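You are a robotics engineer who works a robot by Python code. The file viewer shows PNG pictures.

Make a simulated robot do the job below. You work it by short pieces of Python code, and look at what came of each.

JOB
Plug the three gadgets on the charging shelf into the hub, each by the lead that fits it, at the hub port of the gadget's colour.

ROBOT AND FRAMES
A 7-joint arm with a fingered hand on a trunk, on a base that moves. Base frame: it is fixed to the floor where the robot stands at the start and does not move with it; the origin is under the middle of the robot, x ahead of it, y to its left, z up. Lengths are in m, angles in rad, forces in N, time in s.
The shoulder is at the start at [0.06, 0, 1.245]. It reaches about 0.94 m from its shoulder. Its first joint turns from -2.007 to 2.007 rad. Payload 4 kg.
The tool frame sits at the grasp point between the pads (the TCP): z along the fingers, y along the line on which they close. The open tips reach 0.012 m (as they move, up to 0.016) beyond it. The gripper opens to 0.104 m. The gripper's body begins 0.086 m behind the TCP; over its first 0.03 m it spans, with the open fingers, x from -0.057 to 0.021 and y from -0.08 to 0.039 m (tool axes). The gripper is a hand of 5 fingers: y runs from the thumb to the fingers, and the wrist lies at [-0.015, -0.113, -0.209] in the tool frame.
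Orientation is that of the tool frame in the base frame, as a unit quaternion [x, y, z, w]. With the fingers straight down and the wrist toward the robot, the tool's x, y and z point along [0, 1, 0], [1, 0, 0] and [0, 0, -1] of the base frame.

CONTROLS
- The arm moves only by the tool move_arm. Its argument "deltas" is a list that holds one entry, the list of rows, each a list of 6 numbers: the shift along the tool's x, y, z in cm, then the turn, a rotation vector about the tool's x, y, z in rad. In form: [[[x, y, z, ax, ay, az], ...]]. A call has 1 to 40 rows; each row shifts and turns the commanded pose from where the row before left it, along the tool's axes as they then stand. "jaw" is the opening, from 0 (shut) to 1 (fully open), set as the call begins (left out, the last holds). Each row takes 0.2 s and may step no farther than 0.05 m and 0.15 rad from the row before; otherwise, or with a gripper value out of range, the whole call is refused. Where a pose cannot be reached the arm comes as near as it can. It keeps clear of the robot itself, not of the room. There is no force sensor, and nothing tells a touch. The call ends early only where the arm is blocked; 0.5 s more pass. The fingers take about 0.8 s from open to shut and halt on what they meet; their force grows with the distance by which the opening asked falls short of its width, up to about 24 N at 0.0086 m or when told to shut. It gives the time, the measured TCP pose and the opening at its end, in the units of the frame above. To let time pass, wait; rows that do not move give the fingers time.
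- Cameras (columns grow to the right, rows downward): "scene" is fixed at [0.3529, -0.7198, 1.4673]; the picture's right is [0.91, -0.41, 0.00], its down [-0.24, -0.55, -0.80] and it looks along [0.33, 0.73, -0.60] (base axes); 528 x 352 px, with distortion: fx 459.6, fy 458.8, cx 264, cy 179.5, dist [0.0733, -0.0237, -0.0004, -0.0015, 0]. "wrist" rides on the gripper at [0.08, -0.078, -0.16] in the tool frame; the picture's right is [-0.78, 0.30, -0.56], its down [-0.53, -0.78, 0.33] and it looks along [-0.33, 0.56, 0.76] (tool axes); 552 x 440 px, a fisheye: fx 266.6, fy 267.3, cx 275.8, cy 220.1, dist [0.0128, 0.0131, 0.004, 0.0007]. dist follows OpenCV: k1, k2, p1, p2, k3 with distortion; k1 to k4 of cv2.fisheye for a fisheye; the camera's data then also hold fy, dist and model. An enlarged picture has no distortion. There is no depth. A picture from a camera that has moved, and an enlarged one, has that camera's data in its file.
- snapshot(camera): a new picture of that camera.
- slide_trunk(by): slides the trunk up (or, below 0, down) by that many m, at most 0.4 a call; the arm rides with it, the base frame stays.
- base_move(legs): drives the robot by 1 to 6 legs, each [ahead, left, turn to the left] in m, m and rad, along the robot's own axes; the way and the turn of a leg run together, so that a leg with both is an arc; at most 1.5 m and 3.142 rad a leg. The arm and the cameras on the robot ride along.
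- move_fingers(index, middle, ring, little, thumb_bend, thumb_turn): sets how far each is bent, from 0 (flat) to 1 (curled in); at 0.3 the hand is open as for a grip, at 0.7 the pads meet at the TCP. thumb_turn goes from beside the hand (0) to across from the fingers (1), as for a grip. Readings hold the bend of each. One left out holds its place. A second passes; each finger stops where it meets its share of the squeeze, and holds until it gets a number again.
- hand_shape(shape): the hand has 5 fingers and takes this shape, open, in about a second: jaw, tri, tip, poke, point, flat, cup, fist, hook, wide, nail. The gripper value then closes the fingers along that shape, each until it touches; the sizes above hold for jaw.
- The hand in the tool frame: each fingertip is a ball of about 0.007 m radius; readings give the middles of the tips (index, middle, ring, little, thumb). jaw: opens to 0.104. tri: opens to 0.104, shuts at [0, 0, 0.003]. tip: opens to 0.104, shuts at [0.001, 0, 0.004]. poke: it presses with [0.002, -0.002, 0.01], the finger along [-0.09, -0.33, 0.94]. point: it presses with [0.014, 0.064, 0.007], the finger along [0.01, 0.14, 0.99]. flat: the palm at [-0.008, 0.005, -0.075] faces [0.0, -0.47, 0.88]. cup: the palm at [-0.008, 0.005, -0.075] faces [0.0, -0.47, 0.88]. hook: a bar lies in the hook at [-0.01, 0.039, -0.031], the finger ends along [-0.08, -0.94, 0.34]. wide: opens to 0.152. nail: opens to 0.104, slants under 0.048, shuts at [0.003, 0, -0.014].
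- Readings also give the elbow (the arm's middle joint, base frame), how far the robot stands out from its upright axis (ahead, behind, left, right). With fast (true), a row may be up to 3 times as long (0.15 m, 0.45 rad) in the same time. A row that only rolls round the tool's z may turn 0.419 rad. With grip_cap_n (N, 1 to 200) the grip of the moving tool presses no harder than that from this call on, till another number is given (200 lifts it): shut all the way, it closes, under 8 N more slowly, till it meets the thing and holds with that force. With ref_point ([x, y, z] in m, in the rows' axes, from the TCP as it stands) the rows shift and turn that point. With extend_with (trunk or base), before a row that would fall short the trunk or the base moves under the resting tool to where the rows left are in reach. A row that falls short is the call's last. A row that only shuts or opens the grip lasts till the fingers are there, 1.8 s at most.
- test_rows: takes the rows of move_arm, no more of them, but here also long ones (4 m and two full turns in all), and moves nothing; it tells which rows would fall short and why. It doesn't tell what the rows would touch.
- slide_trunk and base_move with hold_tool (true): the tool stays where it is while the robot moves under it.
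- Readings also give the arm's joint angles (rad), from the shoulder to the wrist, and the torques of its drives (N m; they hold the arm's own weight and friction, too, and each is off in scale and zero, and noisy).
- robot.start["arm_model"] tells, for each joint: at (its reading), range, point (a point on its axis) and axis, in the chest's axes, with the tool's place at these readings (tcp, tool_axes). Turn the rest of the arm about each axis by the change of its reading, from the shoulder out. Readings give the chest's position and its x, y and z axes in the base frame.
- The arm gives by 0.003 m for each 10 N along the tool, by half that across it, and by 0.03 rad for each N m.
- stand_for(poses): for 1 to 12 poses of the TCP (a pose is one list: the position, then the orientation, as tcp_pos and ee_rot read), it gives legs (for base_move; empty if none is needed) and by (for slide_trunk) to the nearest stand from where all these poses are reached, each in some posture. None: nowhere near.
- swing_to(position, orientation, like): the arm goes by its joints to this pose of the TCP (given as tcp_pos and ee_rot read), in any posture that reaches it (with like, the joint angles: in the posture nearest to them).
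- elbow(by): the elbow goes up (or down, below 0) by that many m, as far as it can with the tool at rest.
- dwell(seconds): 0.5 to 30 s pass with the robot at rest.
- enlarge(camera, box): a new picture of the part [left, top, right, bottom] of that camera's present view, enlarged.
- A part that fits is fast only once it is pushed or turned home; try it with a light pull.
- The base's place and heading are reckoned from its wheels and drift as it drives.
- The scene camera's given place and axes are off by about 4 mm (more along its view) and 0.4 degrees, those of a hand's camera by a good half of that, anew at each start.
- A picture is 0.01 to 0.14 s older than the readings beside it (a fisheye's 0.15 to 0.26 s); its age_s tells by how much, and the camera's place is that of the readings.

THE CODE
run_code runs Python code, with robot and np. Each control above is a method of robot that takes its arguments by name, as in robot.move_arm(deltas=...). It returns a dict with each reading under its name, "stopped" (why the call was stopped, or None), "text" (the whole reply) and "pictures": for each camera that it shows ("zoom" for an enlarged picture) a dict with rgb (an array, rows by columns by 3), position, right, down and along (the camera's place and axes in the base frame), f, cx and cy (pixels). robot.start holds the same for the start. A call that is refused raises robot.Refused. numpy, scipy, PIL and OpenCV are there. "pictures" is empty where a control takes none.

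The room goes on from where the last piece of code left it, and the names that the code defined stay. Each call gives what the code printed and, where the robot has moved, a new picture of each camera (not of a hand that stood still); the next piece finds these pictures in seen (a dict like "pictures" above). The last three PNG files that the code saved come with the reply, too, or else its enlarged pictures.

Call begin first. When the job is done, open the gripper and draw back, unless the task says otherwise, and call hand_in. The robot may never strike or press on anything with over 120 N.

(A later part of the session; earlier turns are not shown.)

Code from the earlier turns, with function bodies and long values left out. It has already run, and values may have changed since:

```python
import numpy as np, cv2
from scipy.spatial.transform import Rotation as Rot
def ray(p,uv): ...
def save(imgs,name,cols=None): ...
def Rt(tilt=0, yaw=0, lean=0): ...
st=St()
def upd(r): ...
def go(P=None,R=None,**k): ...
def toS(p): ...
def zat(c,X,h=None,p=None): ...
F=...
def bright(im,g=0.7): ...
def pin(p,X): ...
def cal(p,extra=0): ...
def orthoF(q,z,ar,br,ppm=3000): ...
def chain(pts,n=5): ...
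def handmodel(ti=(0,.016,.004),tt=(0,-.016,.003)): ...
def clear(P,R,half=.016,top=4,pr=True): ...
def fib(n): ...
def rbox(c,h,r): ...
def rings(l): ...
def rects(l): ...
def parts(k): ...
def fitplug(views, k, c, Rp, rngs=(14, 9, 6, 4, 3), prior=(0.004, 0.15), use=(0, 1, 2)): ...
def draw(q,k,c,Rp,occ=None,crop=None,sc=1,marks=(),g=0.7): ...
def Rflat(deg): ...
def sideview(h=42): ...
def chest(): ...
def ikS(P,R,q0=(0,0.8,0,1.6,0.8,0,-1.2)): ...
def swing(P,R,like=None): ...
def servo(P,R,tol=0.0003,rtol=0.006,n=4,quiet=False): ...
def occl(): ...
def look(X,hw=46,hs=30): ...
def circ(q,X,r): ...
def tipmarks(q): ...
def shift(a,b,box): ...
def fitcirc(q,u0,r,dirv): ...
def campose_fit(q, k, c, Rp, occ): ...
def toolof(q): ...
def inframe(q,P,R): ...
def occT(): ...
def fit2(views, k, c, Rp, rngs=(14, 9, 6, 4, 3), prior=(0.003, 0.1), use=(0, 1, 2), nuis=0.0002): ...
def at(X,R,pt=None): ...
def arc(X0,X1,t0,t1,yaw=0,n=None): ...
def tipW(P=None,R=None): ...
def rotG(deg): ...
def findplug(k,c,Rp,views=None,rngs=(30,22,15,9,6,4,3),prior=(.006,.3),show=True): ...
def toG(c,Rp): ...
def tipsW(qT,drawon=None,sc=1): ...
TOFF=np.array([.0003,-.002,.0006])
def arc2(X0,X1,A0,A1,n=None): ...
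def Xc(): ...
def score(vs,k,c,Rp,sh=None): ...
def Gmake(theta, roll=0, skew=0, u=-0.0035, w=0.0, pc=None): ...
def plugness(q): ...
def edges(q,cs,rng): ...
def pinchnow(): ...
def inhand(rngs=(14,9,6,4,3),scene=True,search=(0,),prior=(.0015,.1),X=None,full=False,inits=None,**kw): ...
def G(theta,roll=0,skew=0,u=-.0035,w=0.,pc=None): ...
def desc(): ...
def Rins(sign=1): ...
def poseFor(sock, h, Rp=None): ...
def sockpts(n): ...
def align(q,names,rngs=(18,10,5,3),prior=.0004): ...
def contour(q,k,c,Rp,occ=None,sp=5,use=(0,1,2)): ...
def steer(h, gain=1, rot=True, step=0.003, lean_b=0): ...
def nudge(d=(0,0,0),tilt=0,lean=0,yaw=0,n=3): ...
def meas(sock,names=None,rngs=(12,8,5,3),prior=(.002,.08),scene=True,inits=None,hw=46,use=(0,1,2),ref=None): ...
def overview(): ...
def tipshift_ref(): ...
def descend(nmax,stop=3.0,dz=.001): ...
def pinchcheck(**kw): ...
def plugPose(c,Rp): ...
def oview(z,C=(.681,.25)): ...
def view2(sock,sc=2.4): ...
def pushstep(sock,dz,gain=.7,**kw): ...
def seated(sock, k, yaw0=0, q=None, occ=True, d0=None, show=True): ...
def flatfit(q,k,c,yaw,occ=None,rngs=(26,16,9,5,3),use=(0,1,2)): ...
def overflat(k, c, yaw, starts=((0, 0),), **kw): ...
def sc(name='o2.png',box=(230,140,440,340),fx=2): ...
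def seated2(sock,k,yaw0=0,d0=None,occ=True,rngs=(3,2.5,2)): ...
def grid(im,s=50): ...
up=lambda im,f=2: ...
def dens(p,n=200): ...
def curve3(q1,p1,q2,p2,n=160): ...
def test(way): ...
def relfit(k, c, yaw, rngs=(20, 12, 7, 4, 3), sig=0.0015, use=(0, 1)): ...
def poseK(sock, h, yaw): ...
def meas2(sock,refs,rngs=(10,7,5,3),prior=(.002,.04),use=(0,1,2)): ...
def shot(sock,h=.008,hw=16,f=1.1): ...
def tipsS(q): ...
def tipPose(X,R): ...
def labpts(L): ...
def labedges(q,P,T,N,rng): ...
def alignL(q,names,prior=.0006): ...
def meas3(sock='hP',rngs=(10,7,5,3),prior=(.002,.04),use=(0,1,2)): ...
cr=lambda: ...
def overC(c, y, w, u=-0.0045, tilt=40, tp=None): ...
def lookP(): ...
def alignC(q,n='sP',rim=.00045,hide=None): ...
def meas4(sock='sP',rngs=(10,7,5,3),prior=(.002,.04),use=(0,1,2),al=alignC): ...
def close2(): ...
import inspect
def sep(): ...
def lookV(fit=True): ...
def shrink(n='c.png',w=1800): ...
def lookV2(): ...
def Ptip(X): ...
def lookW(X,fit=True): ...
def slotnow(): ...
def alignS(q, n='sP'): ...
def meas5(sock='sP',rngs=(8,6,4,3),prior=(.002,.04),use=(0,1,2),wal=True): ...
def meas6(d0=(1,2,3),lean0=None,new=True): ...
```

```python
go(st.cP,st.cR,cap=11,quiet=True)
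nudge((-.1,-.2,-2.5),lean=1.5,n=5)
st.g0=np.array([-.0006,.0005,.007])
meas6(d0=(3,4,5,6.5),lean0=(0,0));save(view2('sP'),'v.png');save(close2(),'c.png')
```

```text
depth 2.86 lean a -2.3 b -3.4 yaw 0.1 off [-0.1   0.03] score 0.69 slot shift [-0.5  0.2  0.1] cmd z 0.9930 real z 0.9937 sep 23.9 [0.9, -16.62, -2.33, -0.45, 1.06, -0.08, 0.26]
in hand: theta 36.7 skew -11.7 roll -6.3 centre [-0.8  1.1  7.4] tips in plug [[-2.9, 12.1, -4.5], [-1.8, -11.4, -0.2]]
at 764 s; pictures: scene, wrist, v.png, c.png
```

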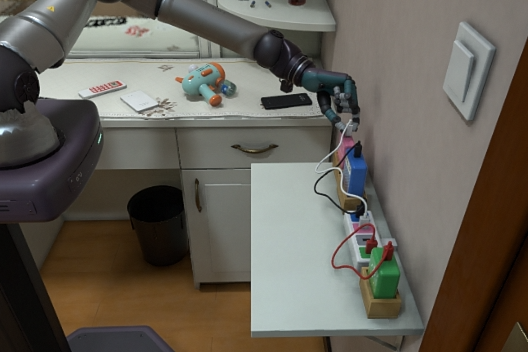

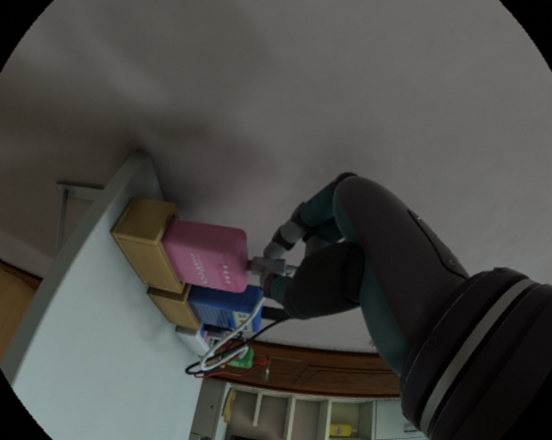

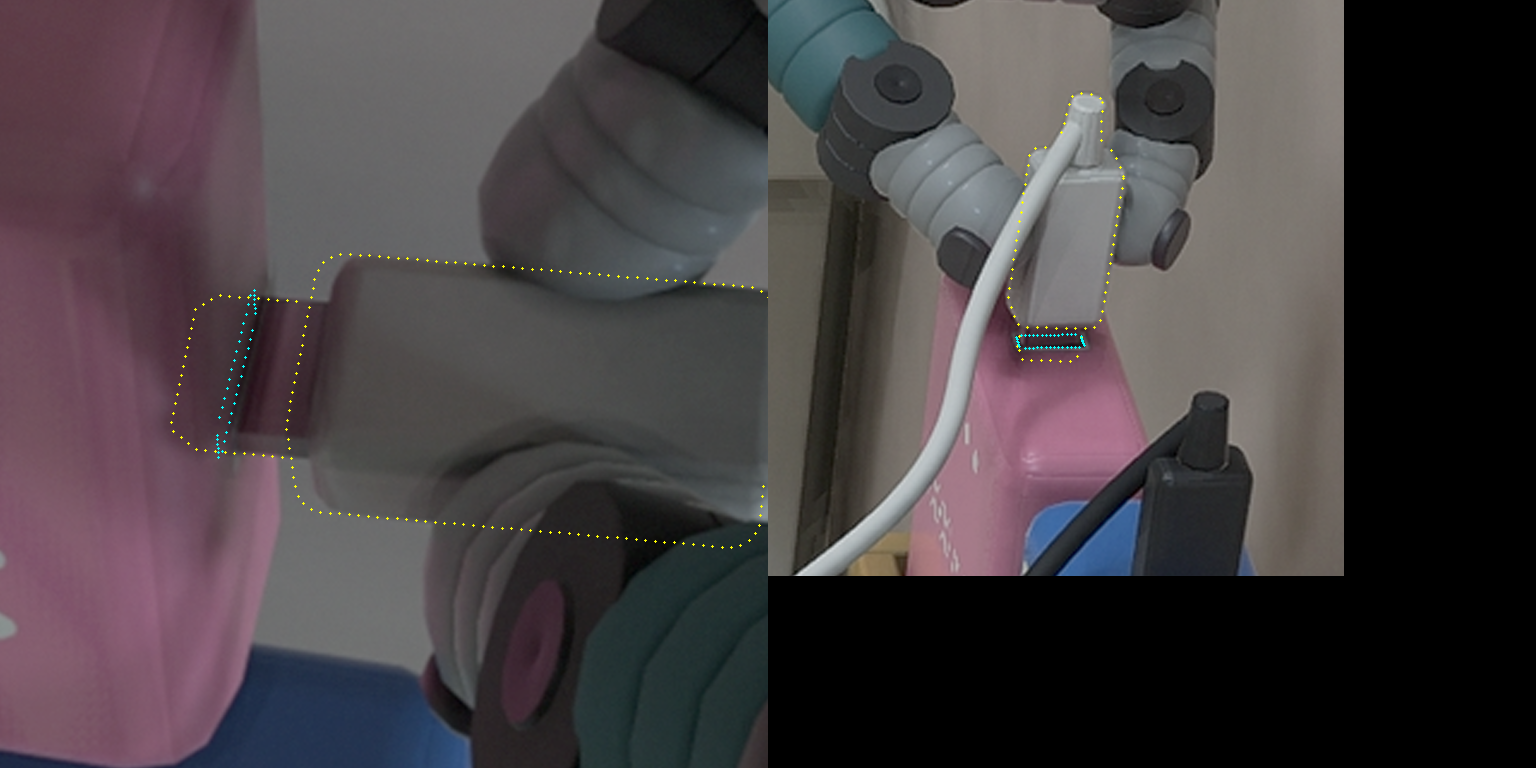

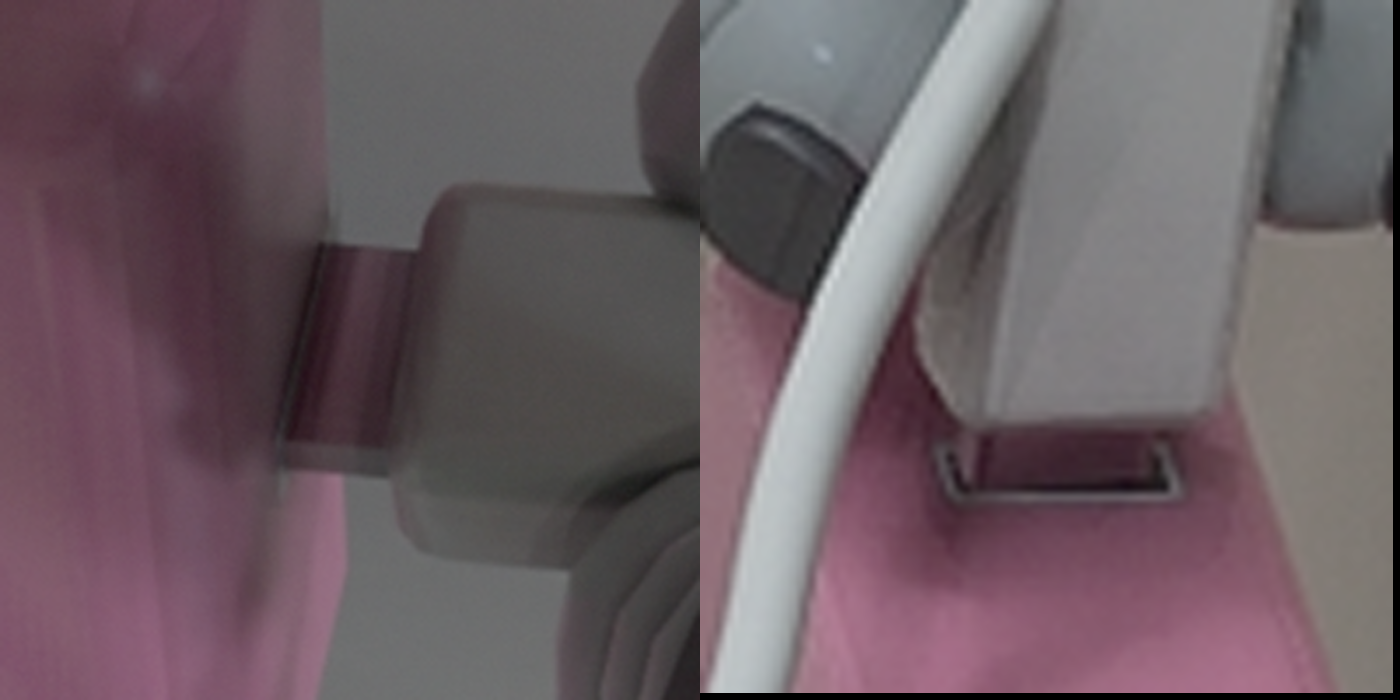

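```python
nudge((-.5,-1.3,-.5),lean=1.5,n=5)
st.g0=np.array([-.0015,.001,.0068])
meas6(d0=(3,4,5,6.5),lean0=(0,0));save(view2('sP'),'v.png');save(close2(),'c.png')
```

```text
depth 2.99 lean a -3.0 b 1.9 yaw 0.1 off [-0.03  0.01] score 0.71 slot shift [-0.8  0.2  0. ] cmd z 0.9924 real z 0.9942 sep 23.9 [1.07, -16.07, -2.24, 0.35, 1.13, 0.1, 0.23]
in hand: theta 30.8 skew -13.4 roll -7.3 centre [-1.6  1.6  7. ] tips in plug [[-2.0, 11.7, -4.8], [-0.3, -11.7, -0.5]]
at 766 s; pictures: scene, wrist, v.png, c.png
```

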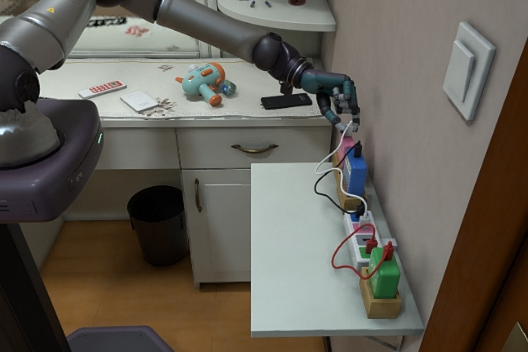

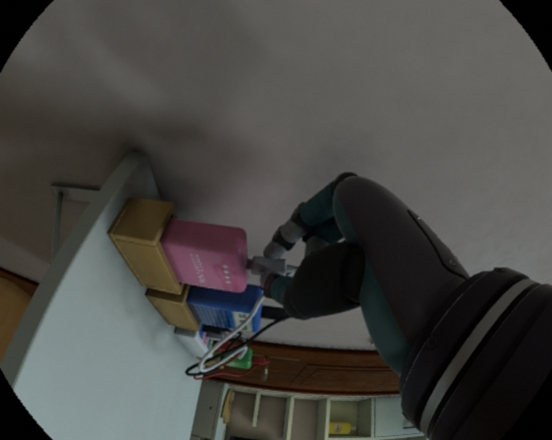

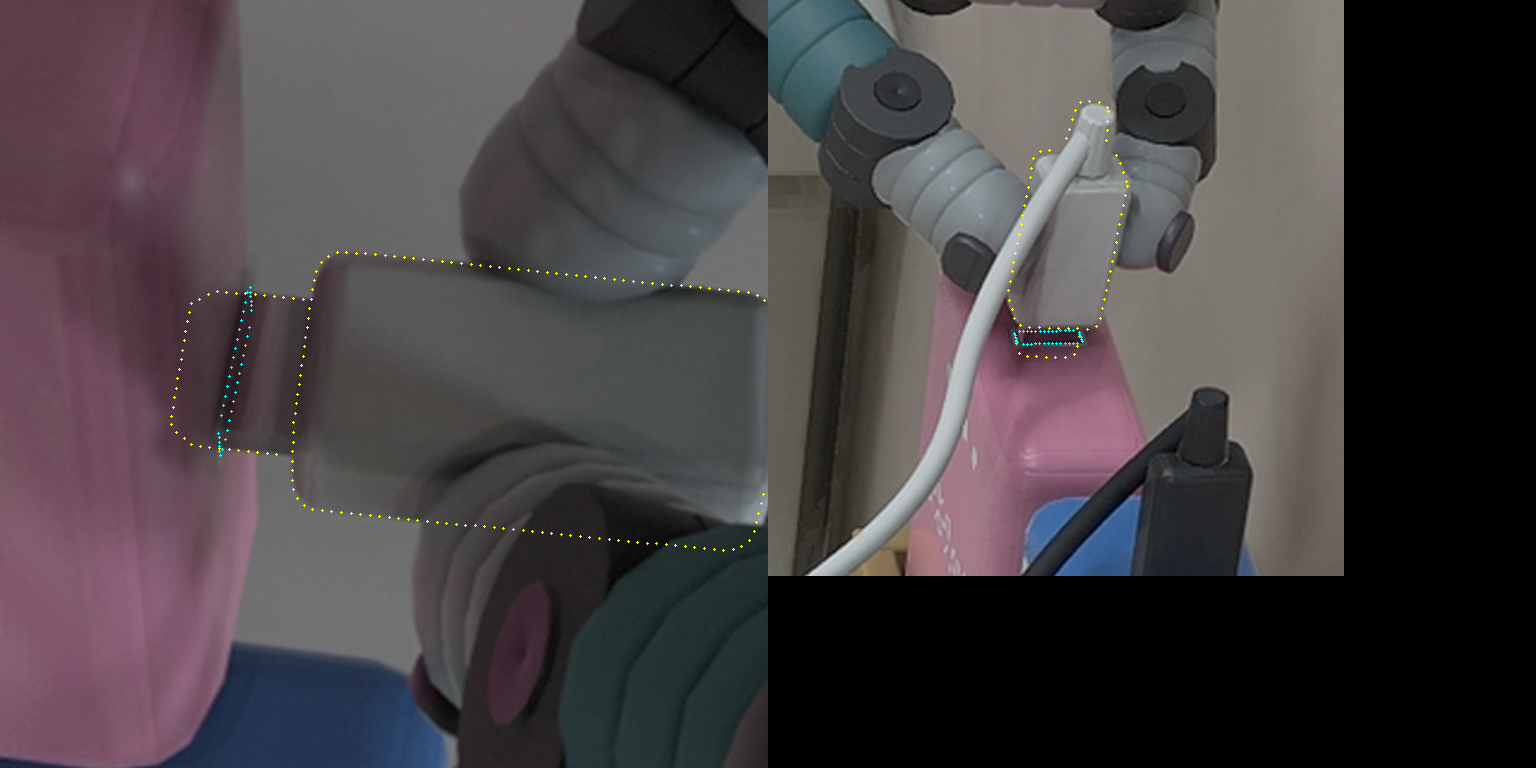

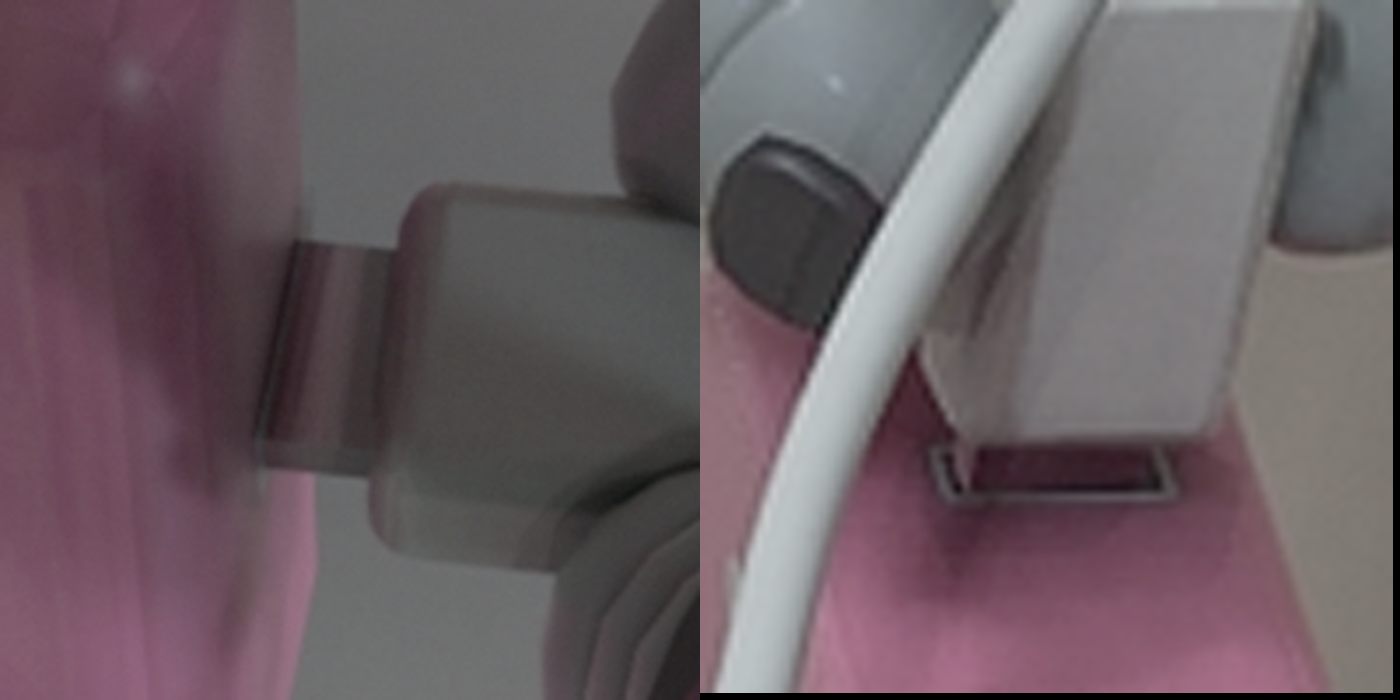

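```python
go(st.cP,st.cR,cap=14,pad=1,quiet=True)
nudge((-1.1,.6,-1.5),lean=1.5,n=5)
st.g0=np.array([-.002,.0016,.0066])
meas6(d0=(3,4,5,6.5),lean0=(0,0));save(view2('sP'),'v.png');save(close2(),'c.png')
```

```text
depth 3.18 lean a -2.2 b 0.4 yaw -0.3 off [-0.07  0.03] score 0.65 slot shift [-1.3  0.3  0.1] cmd z 0.9908 real z 0.9934 sep 22.6 [0.53, -16.47, -1.9, 0.22, 1.25, 0.15, 0.23]
in hand: theta 32.2 skew -14.1 roll -7.2 centre [-2.5  2.3  7.6] tips in plug [[-1.5, 10.9, -5.7], [-0.5, -11.3, -1.8]]
at 768 s; pictures: scene, wrist, v.png, c.png
```

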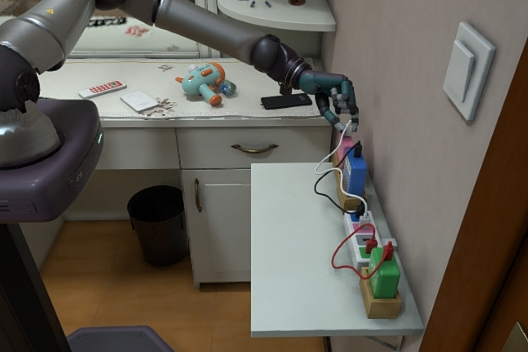

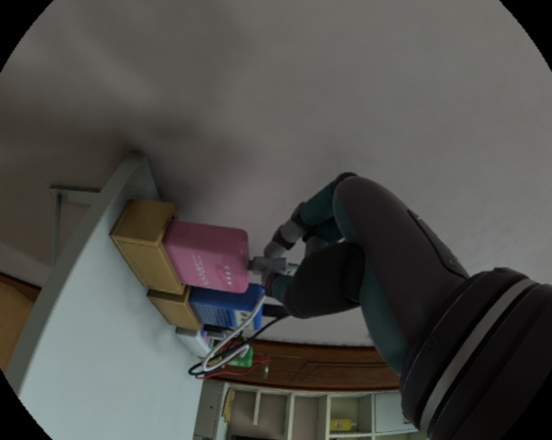

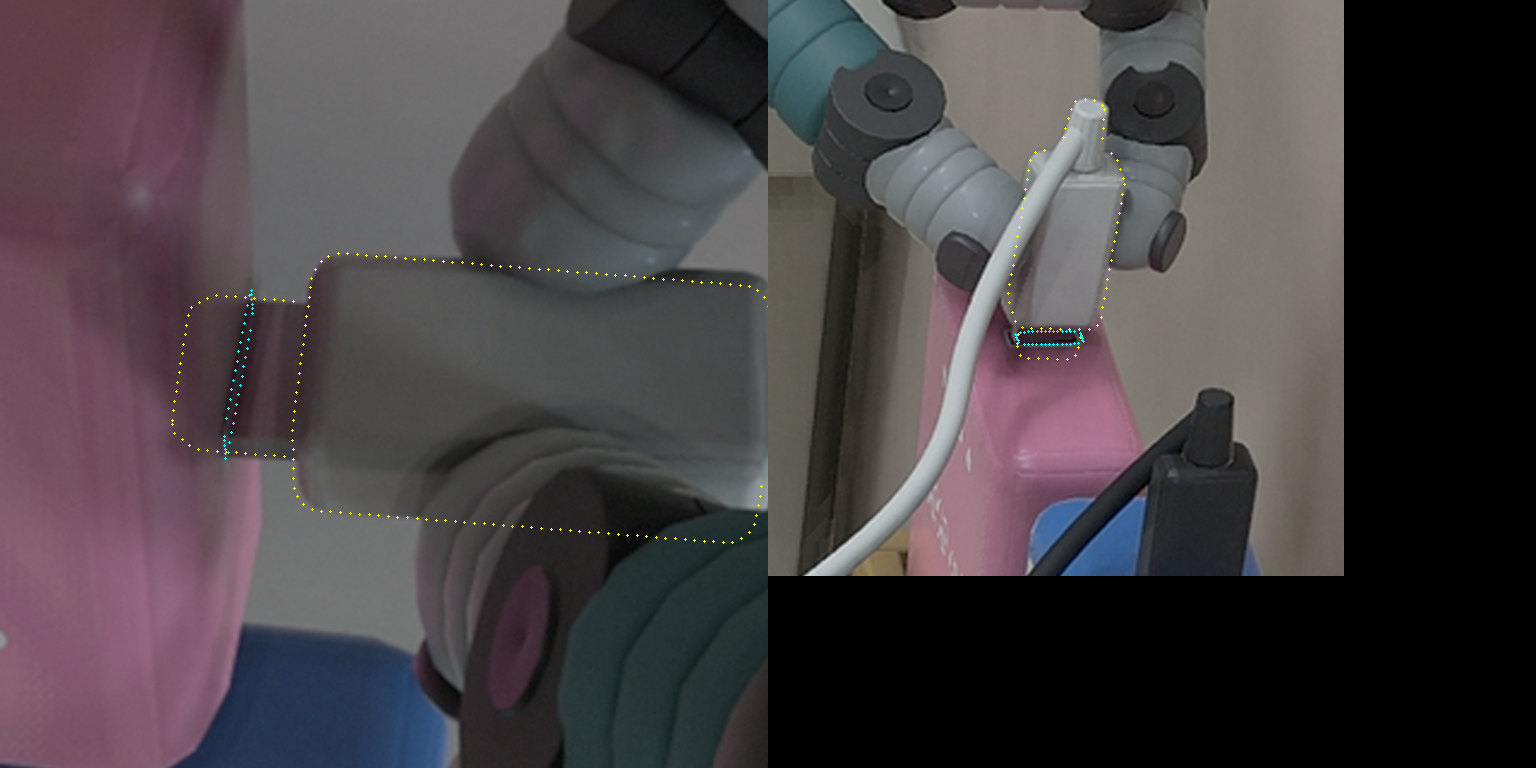

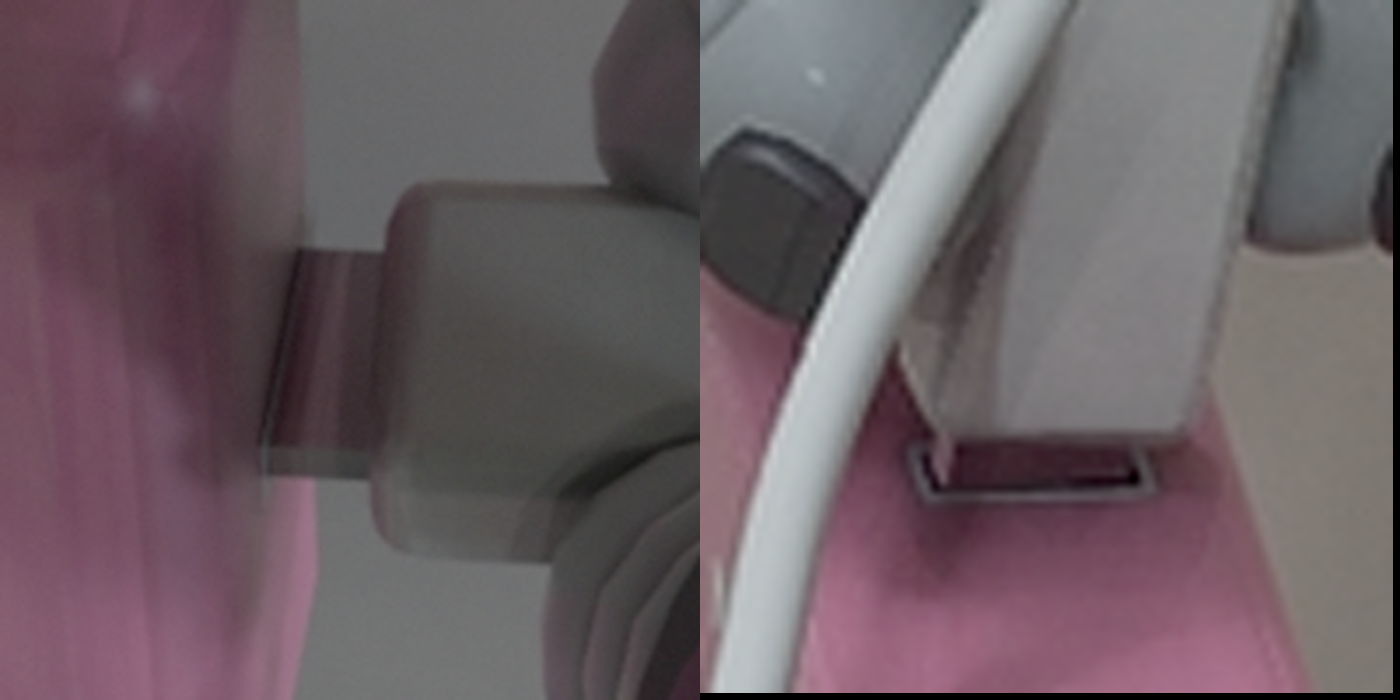

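```python
src=inspect.getsource(alignS).replace('np.arange(-6,6.1,.2)','np.arange(-10,10.1,.2)');exec(src)
nudge((1.4,0,6.3),lean=-5,n=6)
st.g0=np.array([-.0008,.0015,.0075])
meas6(d0=(2,3),lean0=(0,0));save(view2('sP'),'v.png');save(close2(),'c.png')
```

```text
depth 3.51 lean a -0.5 b -4.9 yaw 0.4 off [ 0.03 -0.01] score 0.69 slot shift [-1.7  0.4 -0. ] cmd z 0.9974 real z 0.9948 sep 23.1 [0.73, -19.31, -4.88, -1.04, -0.26, 0.25, 0.14]
in hand: theta 38.8 skew -7.8 roll -5.7 centre [0.2 1.3 7.3] tips in plug [[-2.8, 12.0, -3.7], [-2.1, -11.0, -0.9]]
at 770 s; pictures: scene, wrist, v.png, c.png
```

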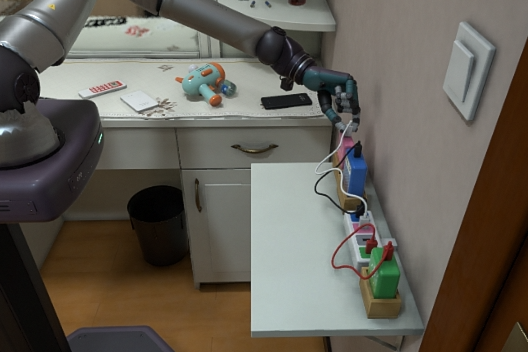

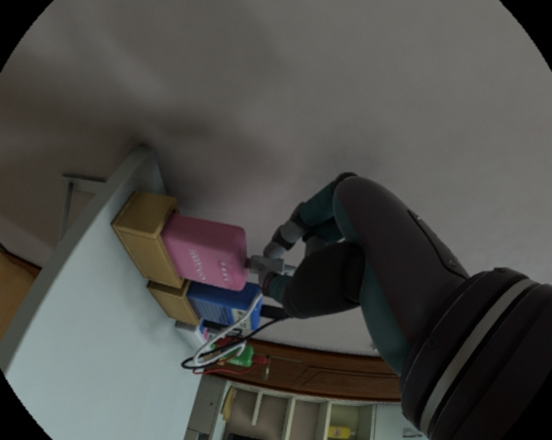

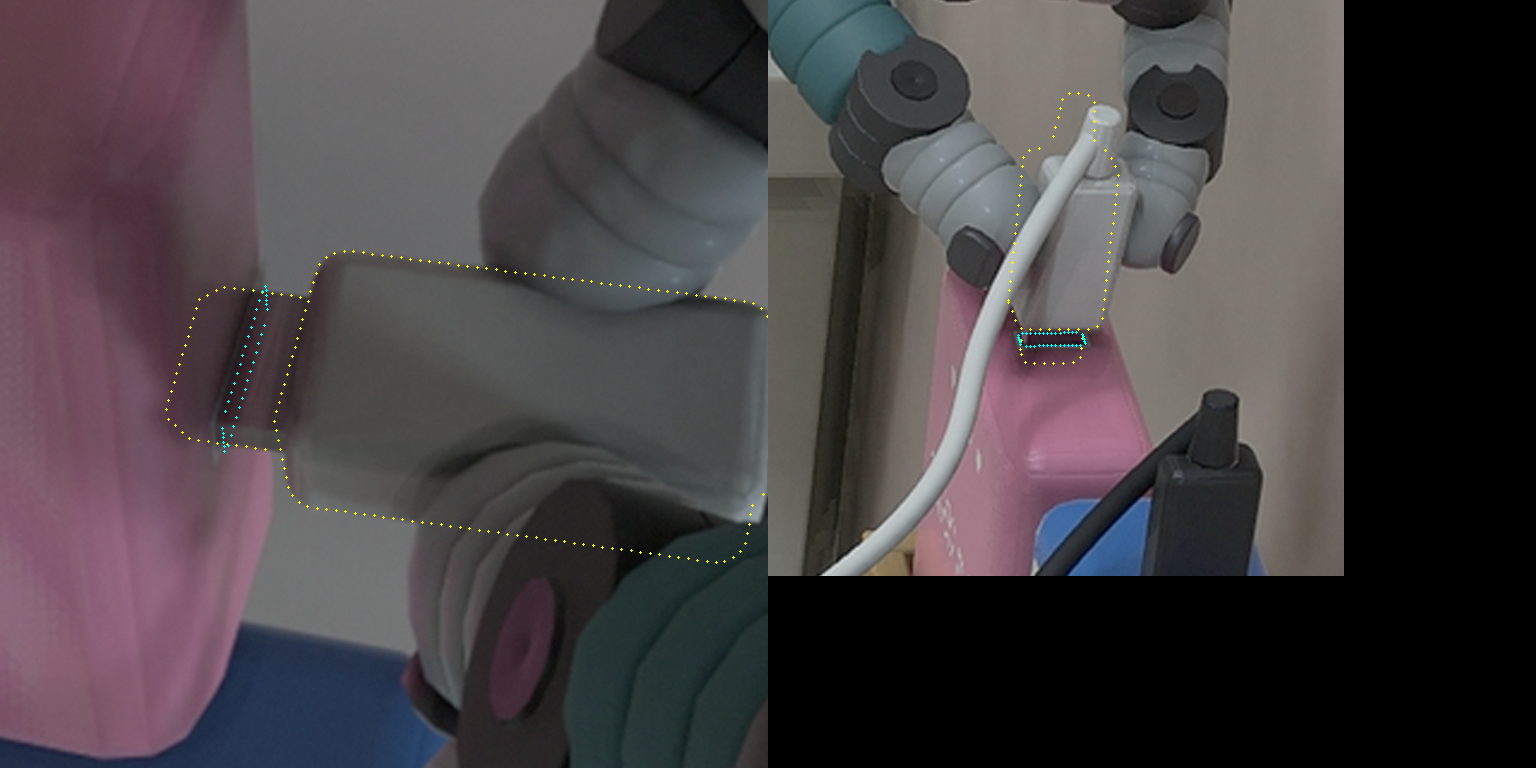

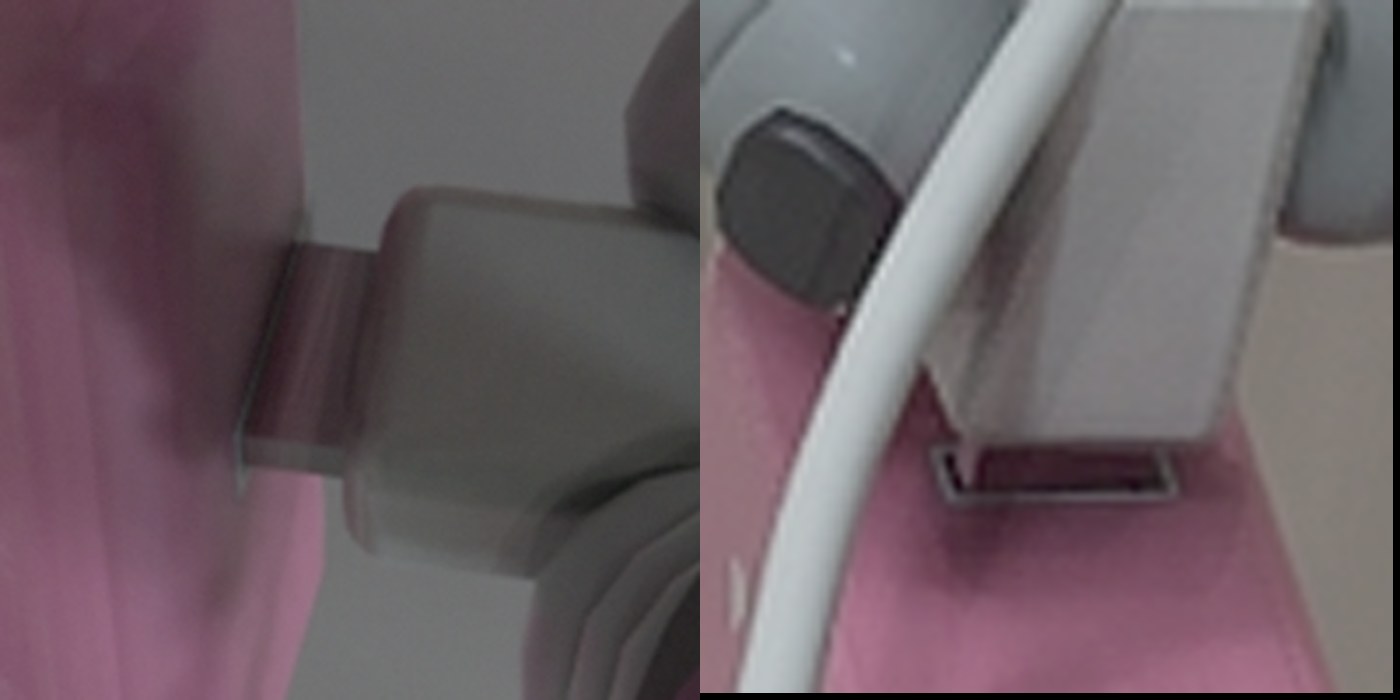

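```python
nudge((-.9,.3,2.4),lean=2.5,n=5)
def meas7(**k):
    meas6(lean0=k.pop('lean0',(0,0)),**k);save(view2('sP'),'v.png');save(close2(),'c.png')
st.g0=np.array([-.0002,.0012,.0075])
meas7(d0=(2,3),lean0=(-1.5,1))
```

```text
depth 3.03 lean a -2.8 b 1.8 yaw -0.4 off [-0.1   0.03] score 0.73 slot shift [-2.8  0.6 -0. ] cmd z 0.9997 real z 0.9962 sep 21.8 [0.34, -20.81, -6.24, -1.84, -0.87, 0.28, 0.08]
in hand: theta 31.2 skew -11.8 roll -7.4 centre [0.2 1.  7.9] tips in plug [[-2.9, 10.1, -5.1], [-2.0, -11.5, -2.4]]
at 772 s; pictures: scene, wrist, v.png, c.png
```

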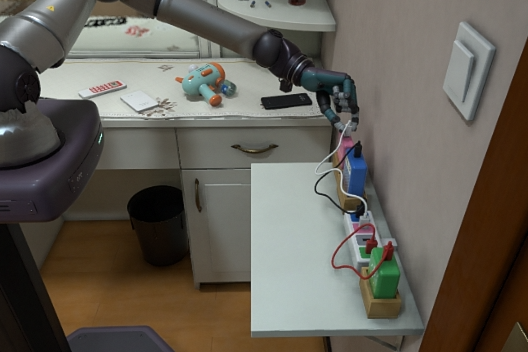

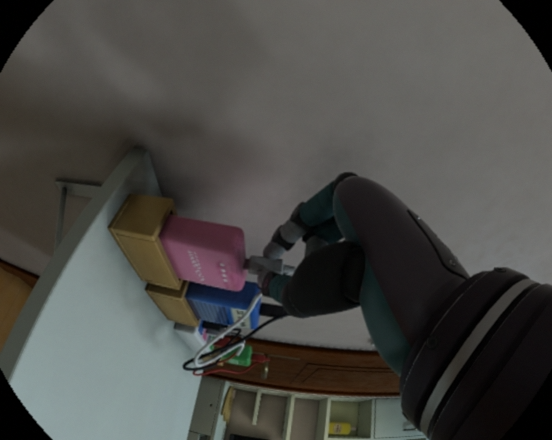

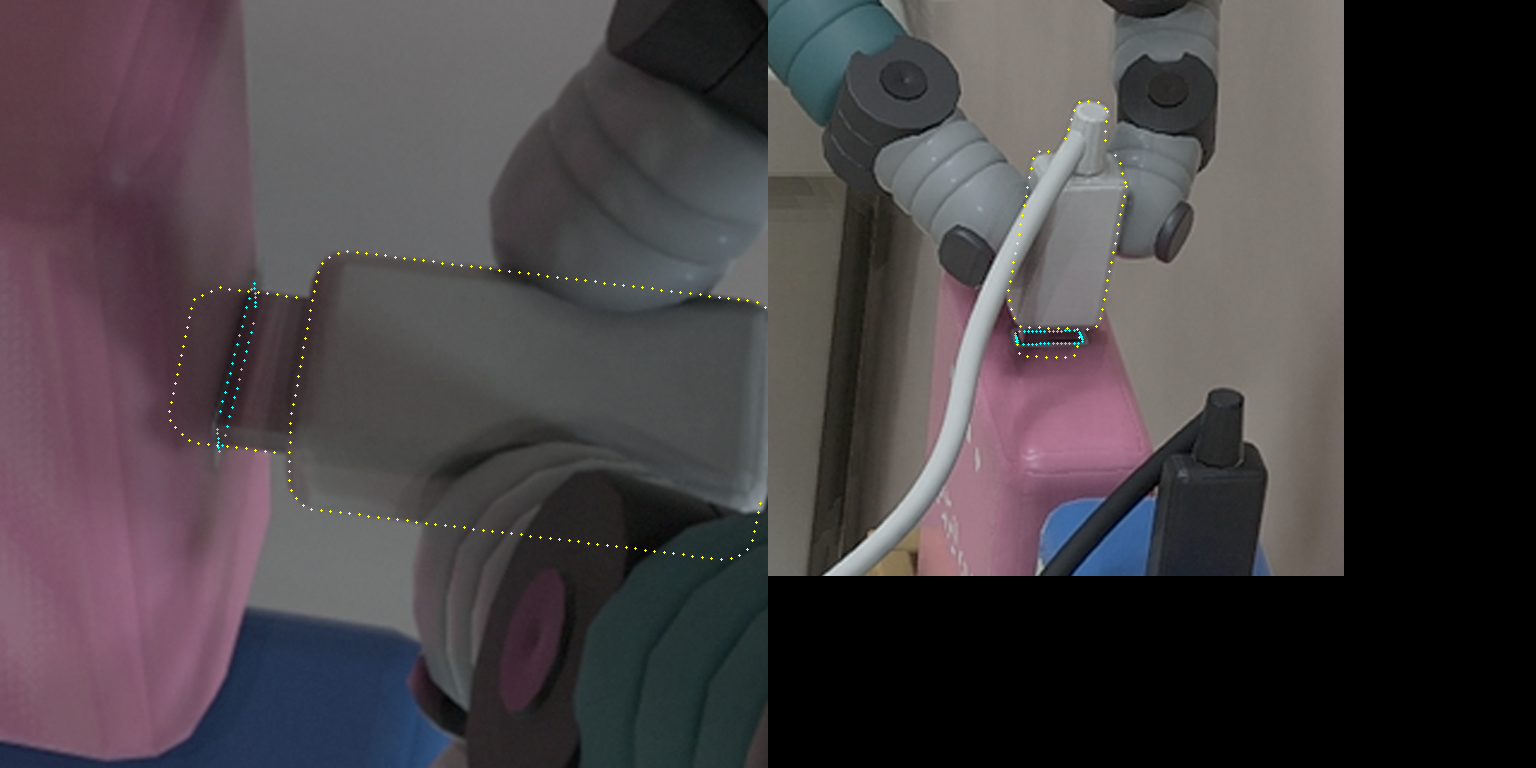

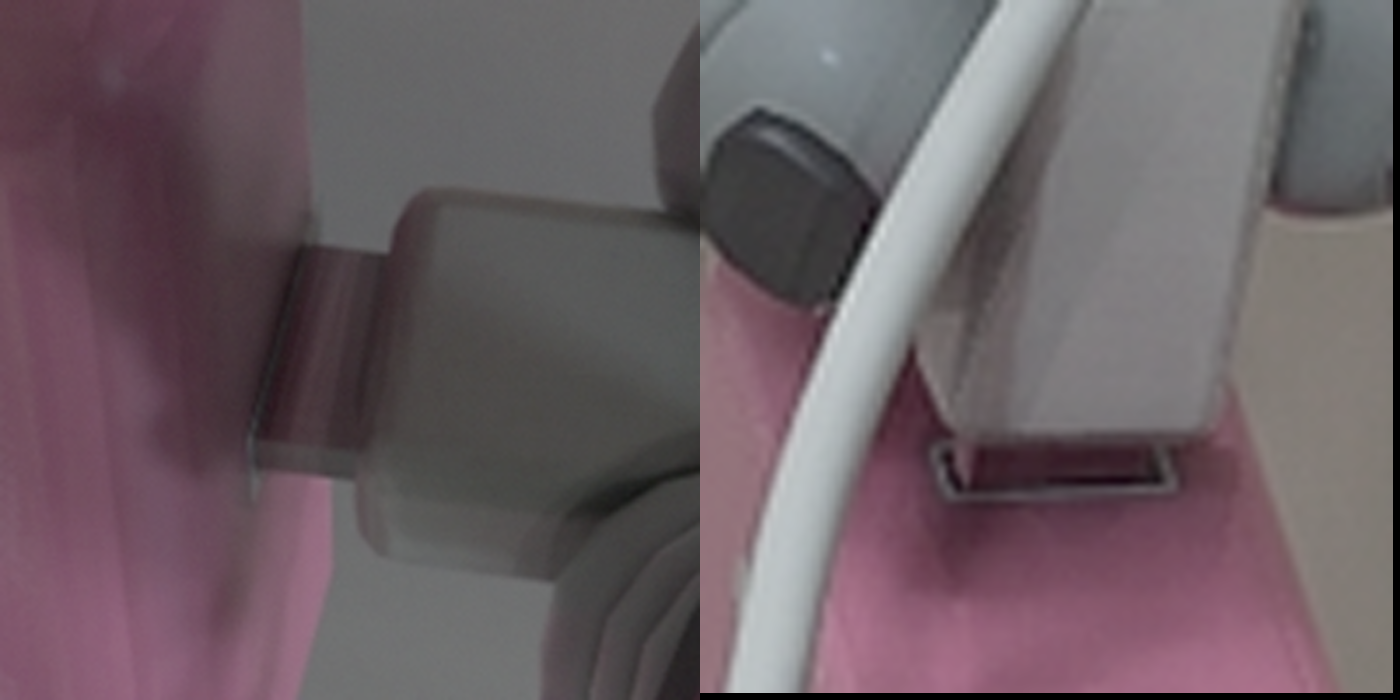

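```python
nudge((.9,0,-.6),lean=3.5,n=5)
meas6(d0=(2.5,3),lean0=(-1,1))
go(st.cP,st.cR,jaw=.24,pad=4,quiet=True)
upd(robot.dwell(seconds=.5))
qs=cal(zat('scene',F['sP']+[0,0,.008],30));qw=cal(zat('wrist',F['sP']+[0,0,.012],50));print(alignS(qs)[1:]);print(st.r['fingertips'],st.r['joint torques'])
save([up(bright(qw['rgb']),1.5),up(bright(qs['rgb'])[20:260,150:380],3.4)],'c.png')
print(np.degrees(Rot.from_matrix(st.cR@Rt(-56).T).as_rotvec()))
```

```text
depth 2.97 lean a 0.6 b -0.9 yaw 0.3 off [-0.07  0.02] score 0.72 slot shift [-0.9  0.2  0. ] cmd z 0.9989 real z 0.9947 sep 21.8 [0.24, -20.34, -6.49, -1.34, -0.94, 0.36, 0.06]
in hand: theta 34.0 skew -12.2 roll -6.1 centre [0.3 0.8 7.7] tips in plug [[-3.2, 10.5, -4.6], [-2.2, -11.2, -2.4]]
(array([ 0.0003, -0.0001, -0.0001]), np.float64(34.1))
[[0.0001, 0.02, 0.0039], [-0.0092, -0.0039, -0.0478], [-0.0255, -0.0072, -0.0554], [-0.0359, -0.0077, -0.0618], [-0.0011, -0.0213, 0.003]] [0.32, -20.02, -6.25, -1.02, -0.81, 0.36, 0.07]
[  0.115  -12.5792   6.8177]
at 776 s; pictures: scene, wrist, c.png
```

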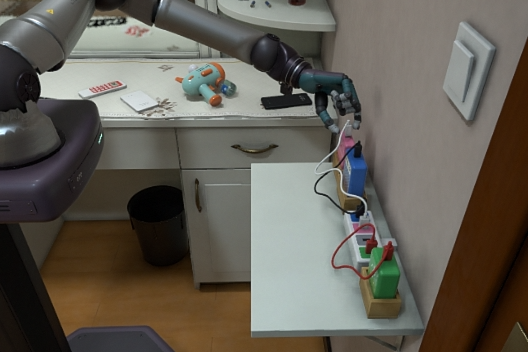

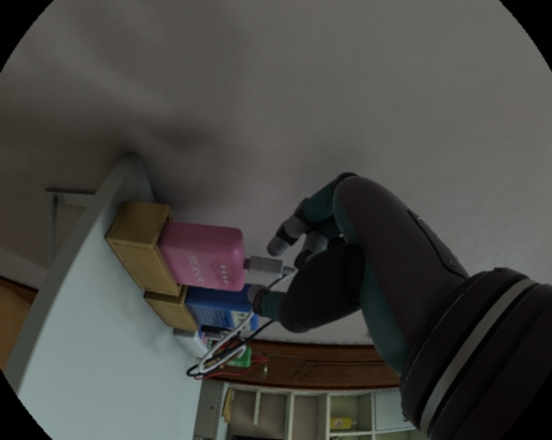

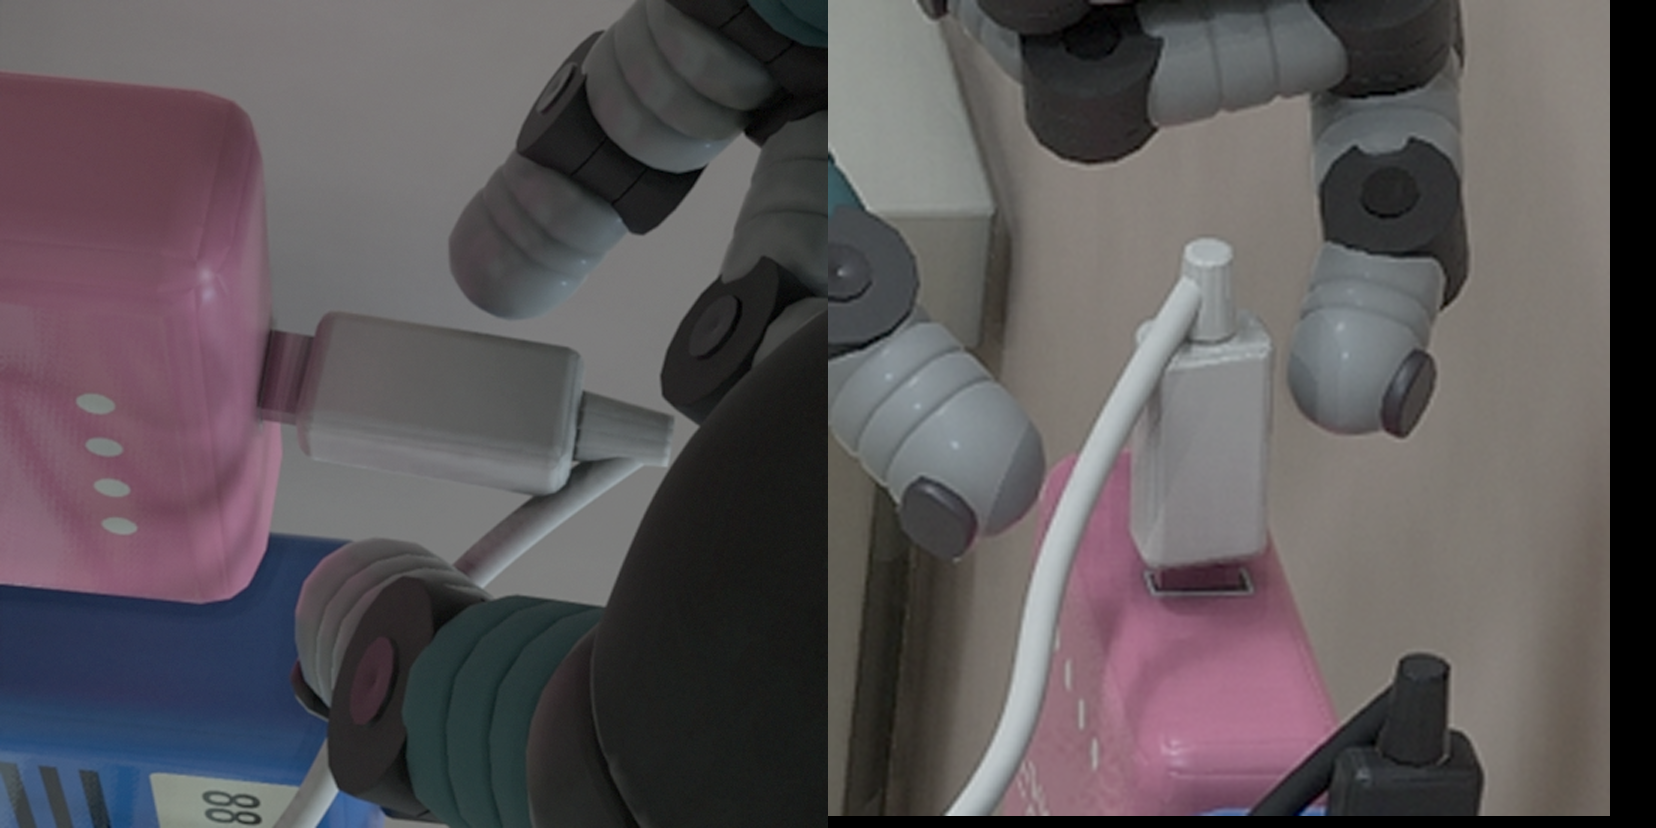

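```python
nudge((1.35,-2.75,3.3),lean=-8.2,yaw=-6,n=6)
upd(robot.dwell(seconds=.5))
print('pinch-slot',(1000*(st.P+st.R@pinchnow()-F['sP'])).round(1),'cmd',(1000*(st.cP+st.cR@[.0005,0,.004]-F['sP'])).round(1),st.r['joint torques'])
qs=cal(zat('scene',F['sP']+[0,0,.008],30));qw=cal(zat('wrist',F['sP']+[0,0,.012],50))
a=up(bright(qw['rgb']),1.5);b=up(bright(qs['rgb']),3.4)
ft=np.array(st.r['fingertips'])[[0,4]]+TOFF
for X in st.P+ft@st.R.T:
    cv2.circle(b,tuple(np.round(pin(qs,X)*3.4).astype(int)),int(3.4*.007*qs['f']/np.linalg.norm(X-qs['position'])),(0,255,255),1)
    cv2.circle(a,tuple(np.round(pin(qw,X)*1.5).astype(int)),int(1.5*.007*qw['f']/np.linalg.norm(X-qw['position'])),(0,255,255),1)
    print((1000*(X-F['sP'])).round(1))
save([a,b[68:884,510:1292]],'c.png');clear(st.cP,st.cR,half=.021)
```

```text
pinch-slot [-4.4  0.6 20. ] cmd [ 0.4  0.  22.3] [0.29, -21.05, -5.9, -2.16, -1.03, 0.2, 0.07]
[16.3  0.8 20.8]
[-25.    0.4  19.1]
 clear [(15.5, 'index', 'wall'), (16.3, 'thumb', 'pink'), (17.6, 'mid', 'wall'), (19.9, 'index', 'pink')]
at 779 s; pictures: scene, wrist, c.png
```

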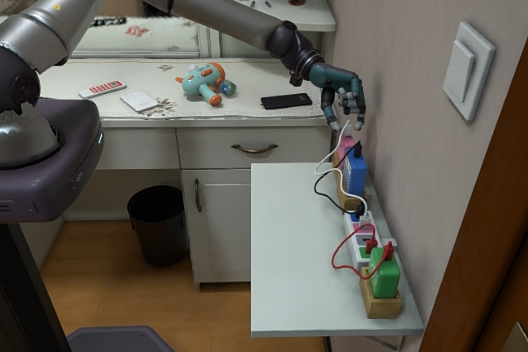

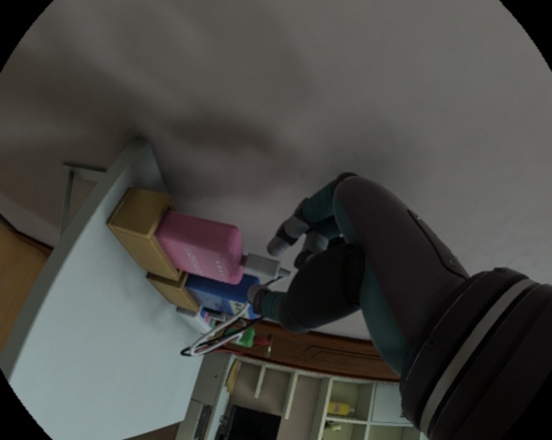

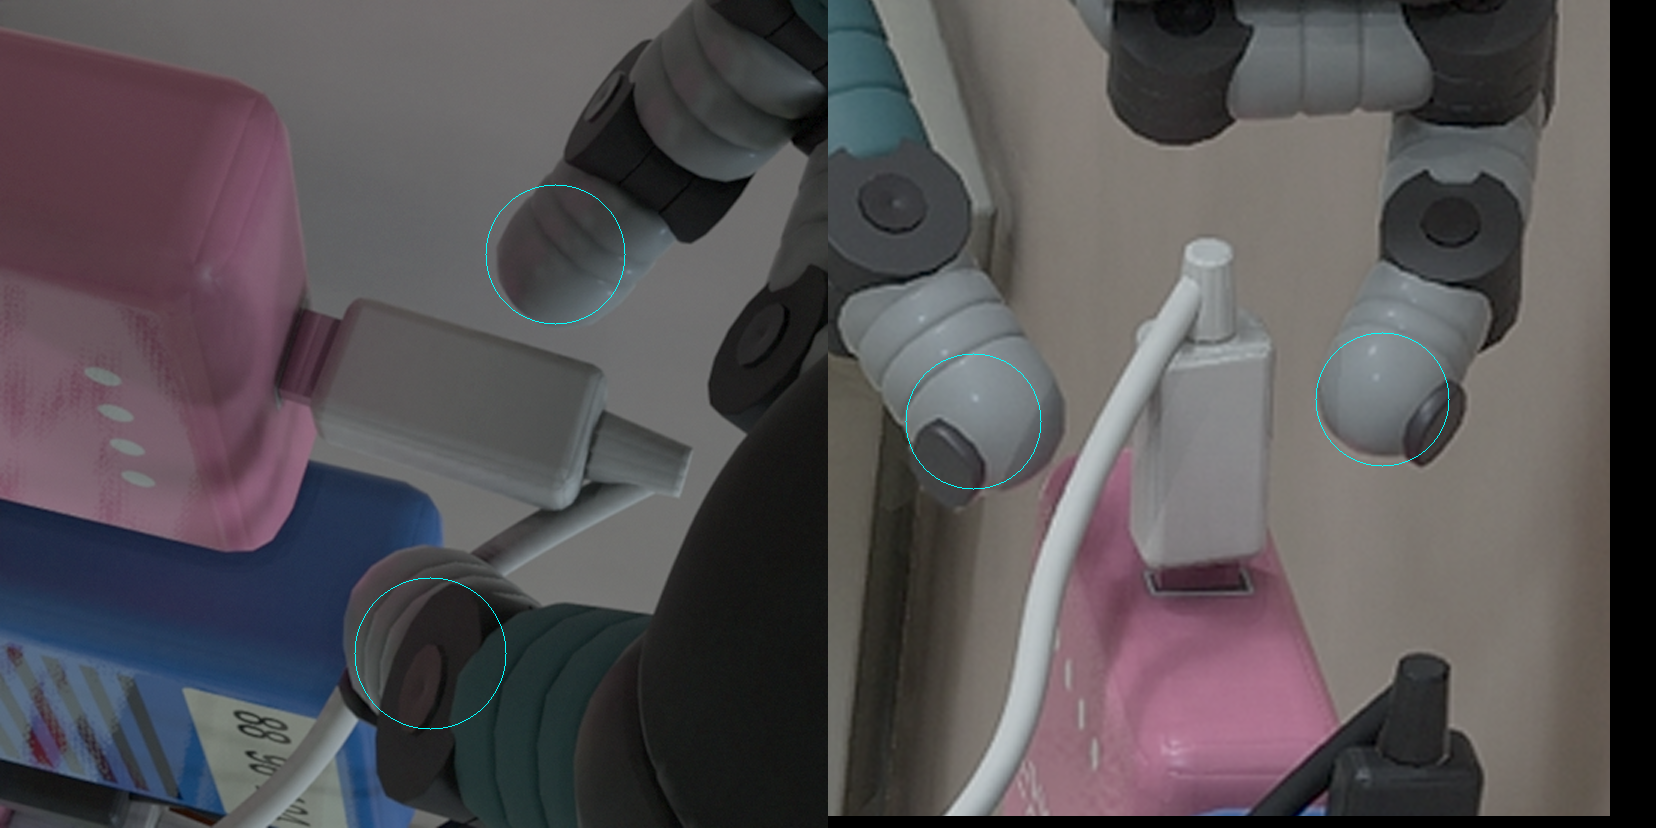

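```python
sp=(np.array([[1192,290],[1165,335],[1130,400],[1098,470],[1068,535],[1046,590],[1035,650],[1015,720]])-[828,0]+[510,68])/3.4
t=np.linspace(0,7,200);spl=np.c_[np.interp(t,range(8),sp[:,0]),np.interp(t,range(8),sp[:,1])]
for w in np.array([[640,488],[580,503],[530,532],[485,558],[330,735],[285,790]])/1.5:
    o1,d1=ray(qw,w);best=None
    for s in spl:
        o2,d2=ray(qs,s);A=np.c_[d1,-d2];tt=np.linalg.lstsq(A,o2-o1,rcond=None)[0];e=np.linalg.norm(A@tt-(o2-o1))
        if best is None or e<best[0]: best=(e,o1+d1*tt[0])
    print(round(1000*best[0],2),(1000*(best[1]-F['sP'])).round(1))
```

```text
0.01 [-5.  -0.9 33.9]
0.02 [-7.5 -1.6 28.8]
0.1 [-10.2  -4.4  24.7]
0.01 [-12.6  -7.3  21. ]
0.09 [-24.4 -33.8   7.9]
5.06 [-29.7 -37.6   4.5]
at 779 s; pictures: none, as the robot has not moved
```

```python
nudge((1.0,0,-2.0),n=3)
go(st.cP,st.cR,jaw=0,cap=4,pad=8,quiet=True)
go(st.cP,st.cR,cap=16,pad=3,quiet=True)
st.g0=st.R.T@(F['sP']+[-.0005,0,.0165]-st.P)
meas7(d0=(2.5,3),lean0=(1.5,0))
qw,qs=st.raw;save([up(bright(qw['rgb']),1.5),up(bright(qs['rgb'])[20:260,150:380],3.4)],'a.png')
```

```text
depth 1.70 lean a 0.0 b 4.3 yaw 0.2 off [-0.08  0.02] score 0.52 slot shift [-2.3  0.6  0.1] cmd z 0.9999 real z 0.9971 sep 22.5 [0.52, -21.98, -6.05, -2.08, -1.24, 0.34, 0.04]
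in hand: theta 29.2 skew -4.5 roll -0.8 centre [-0.2  0.7  8.6] tips in plug [[-1.5, 8.5, -5.1], [-1.9, -14.0, -5.2]]
at 784 s; pictures: scene, wrist, v.png, c.png, a.png
```

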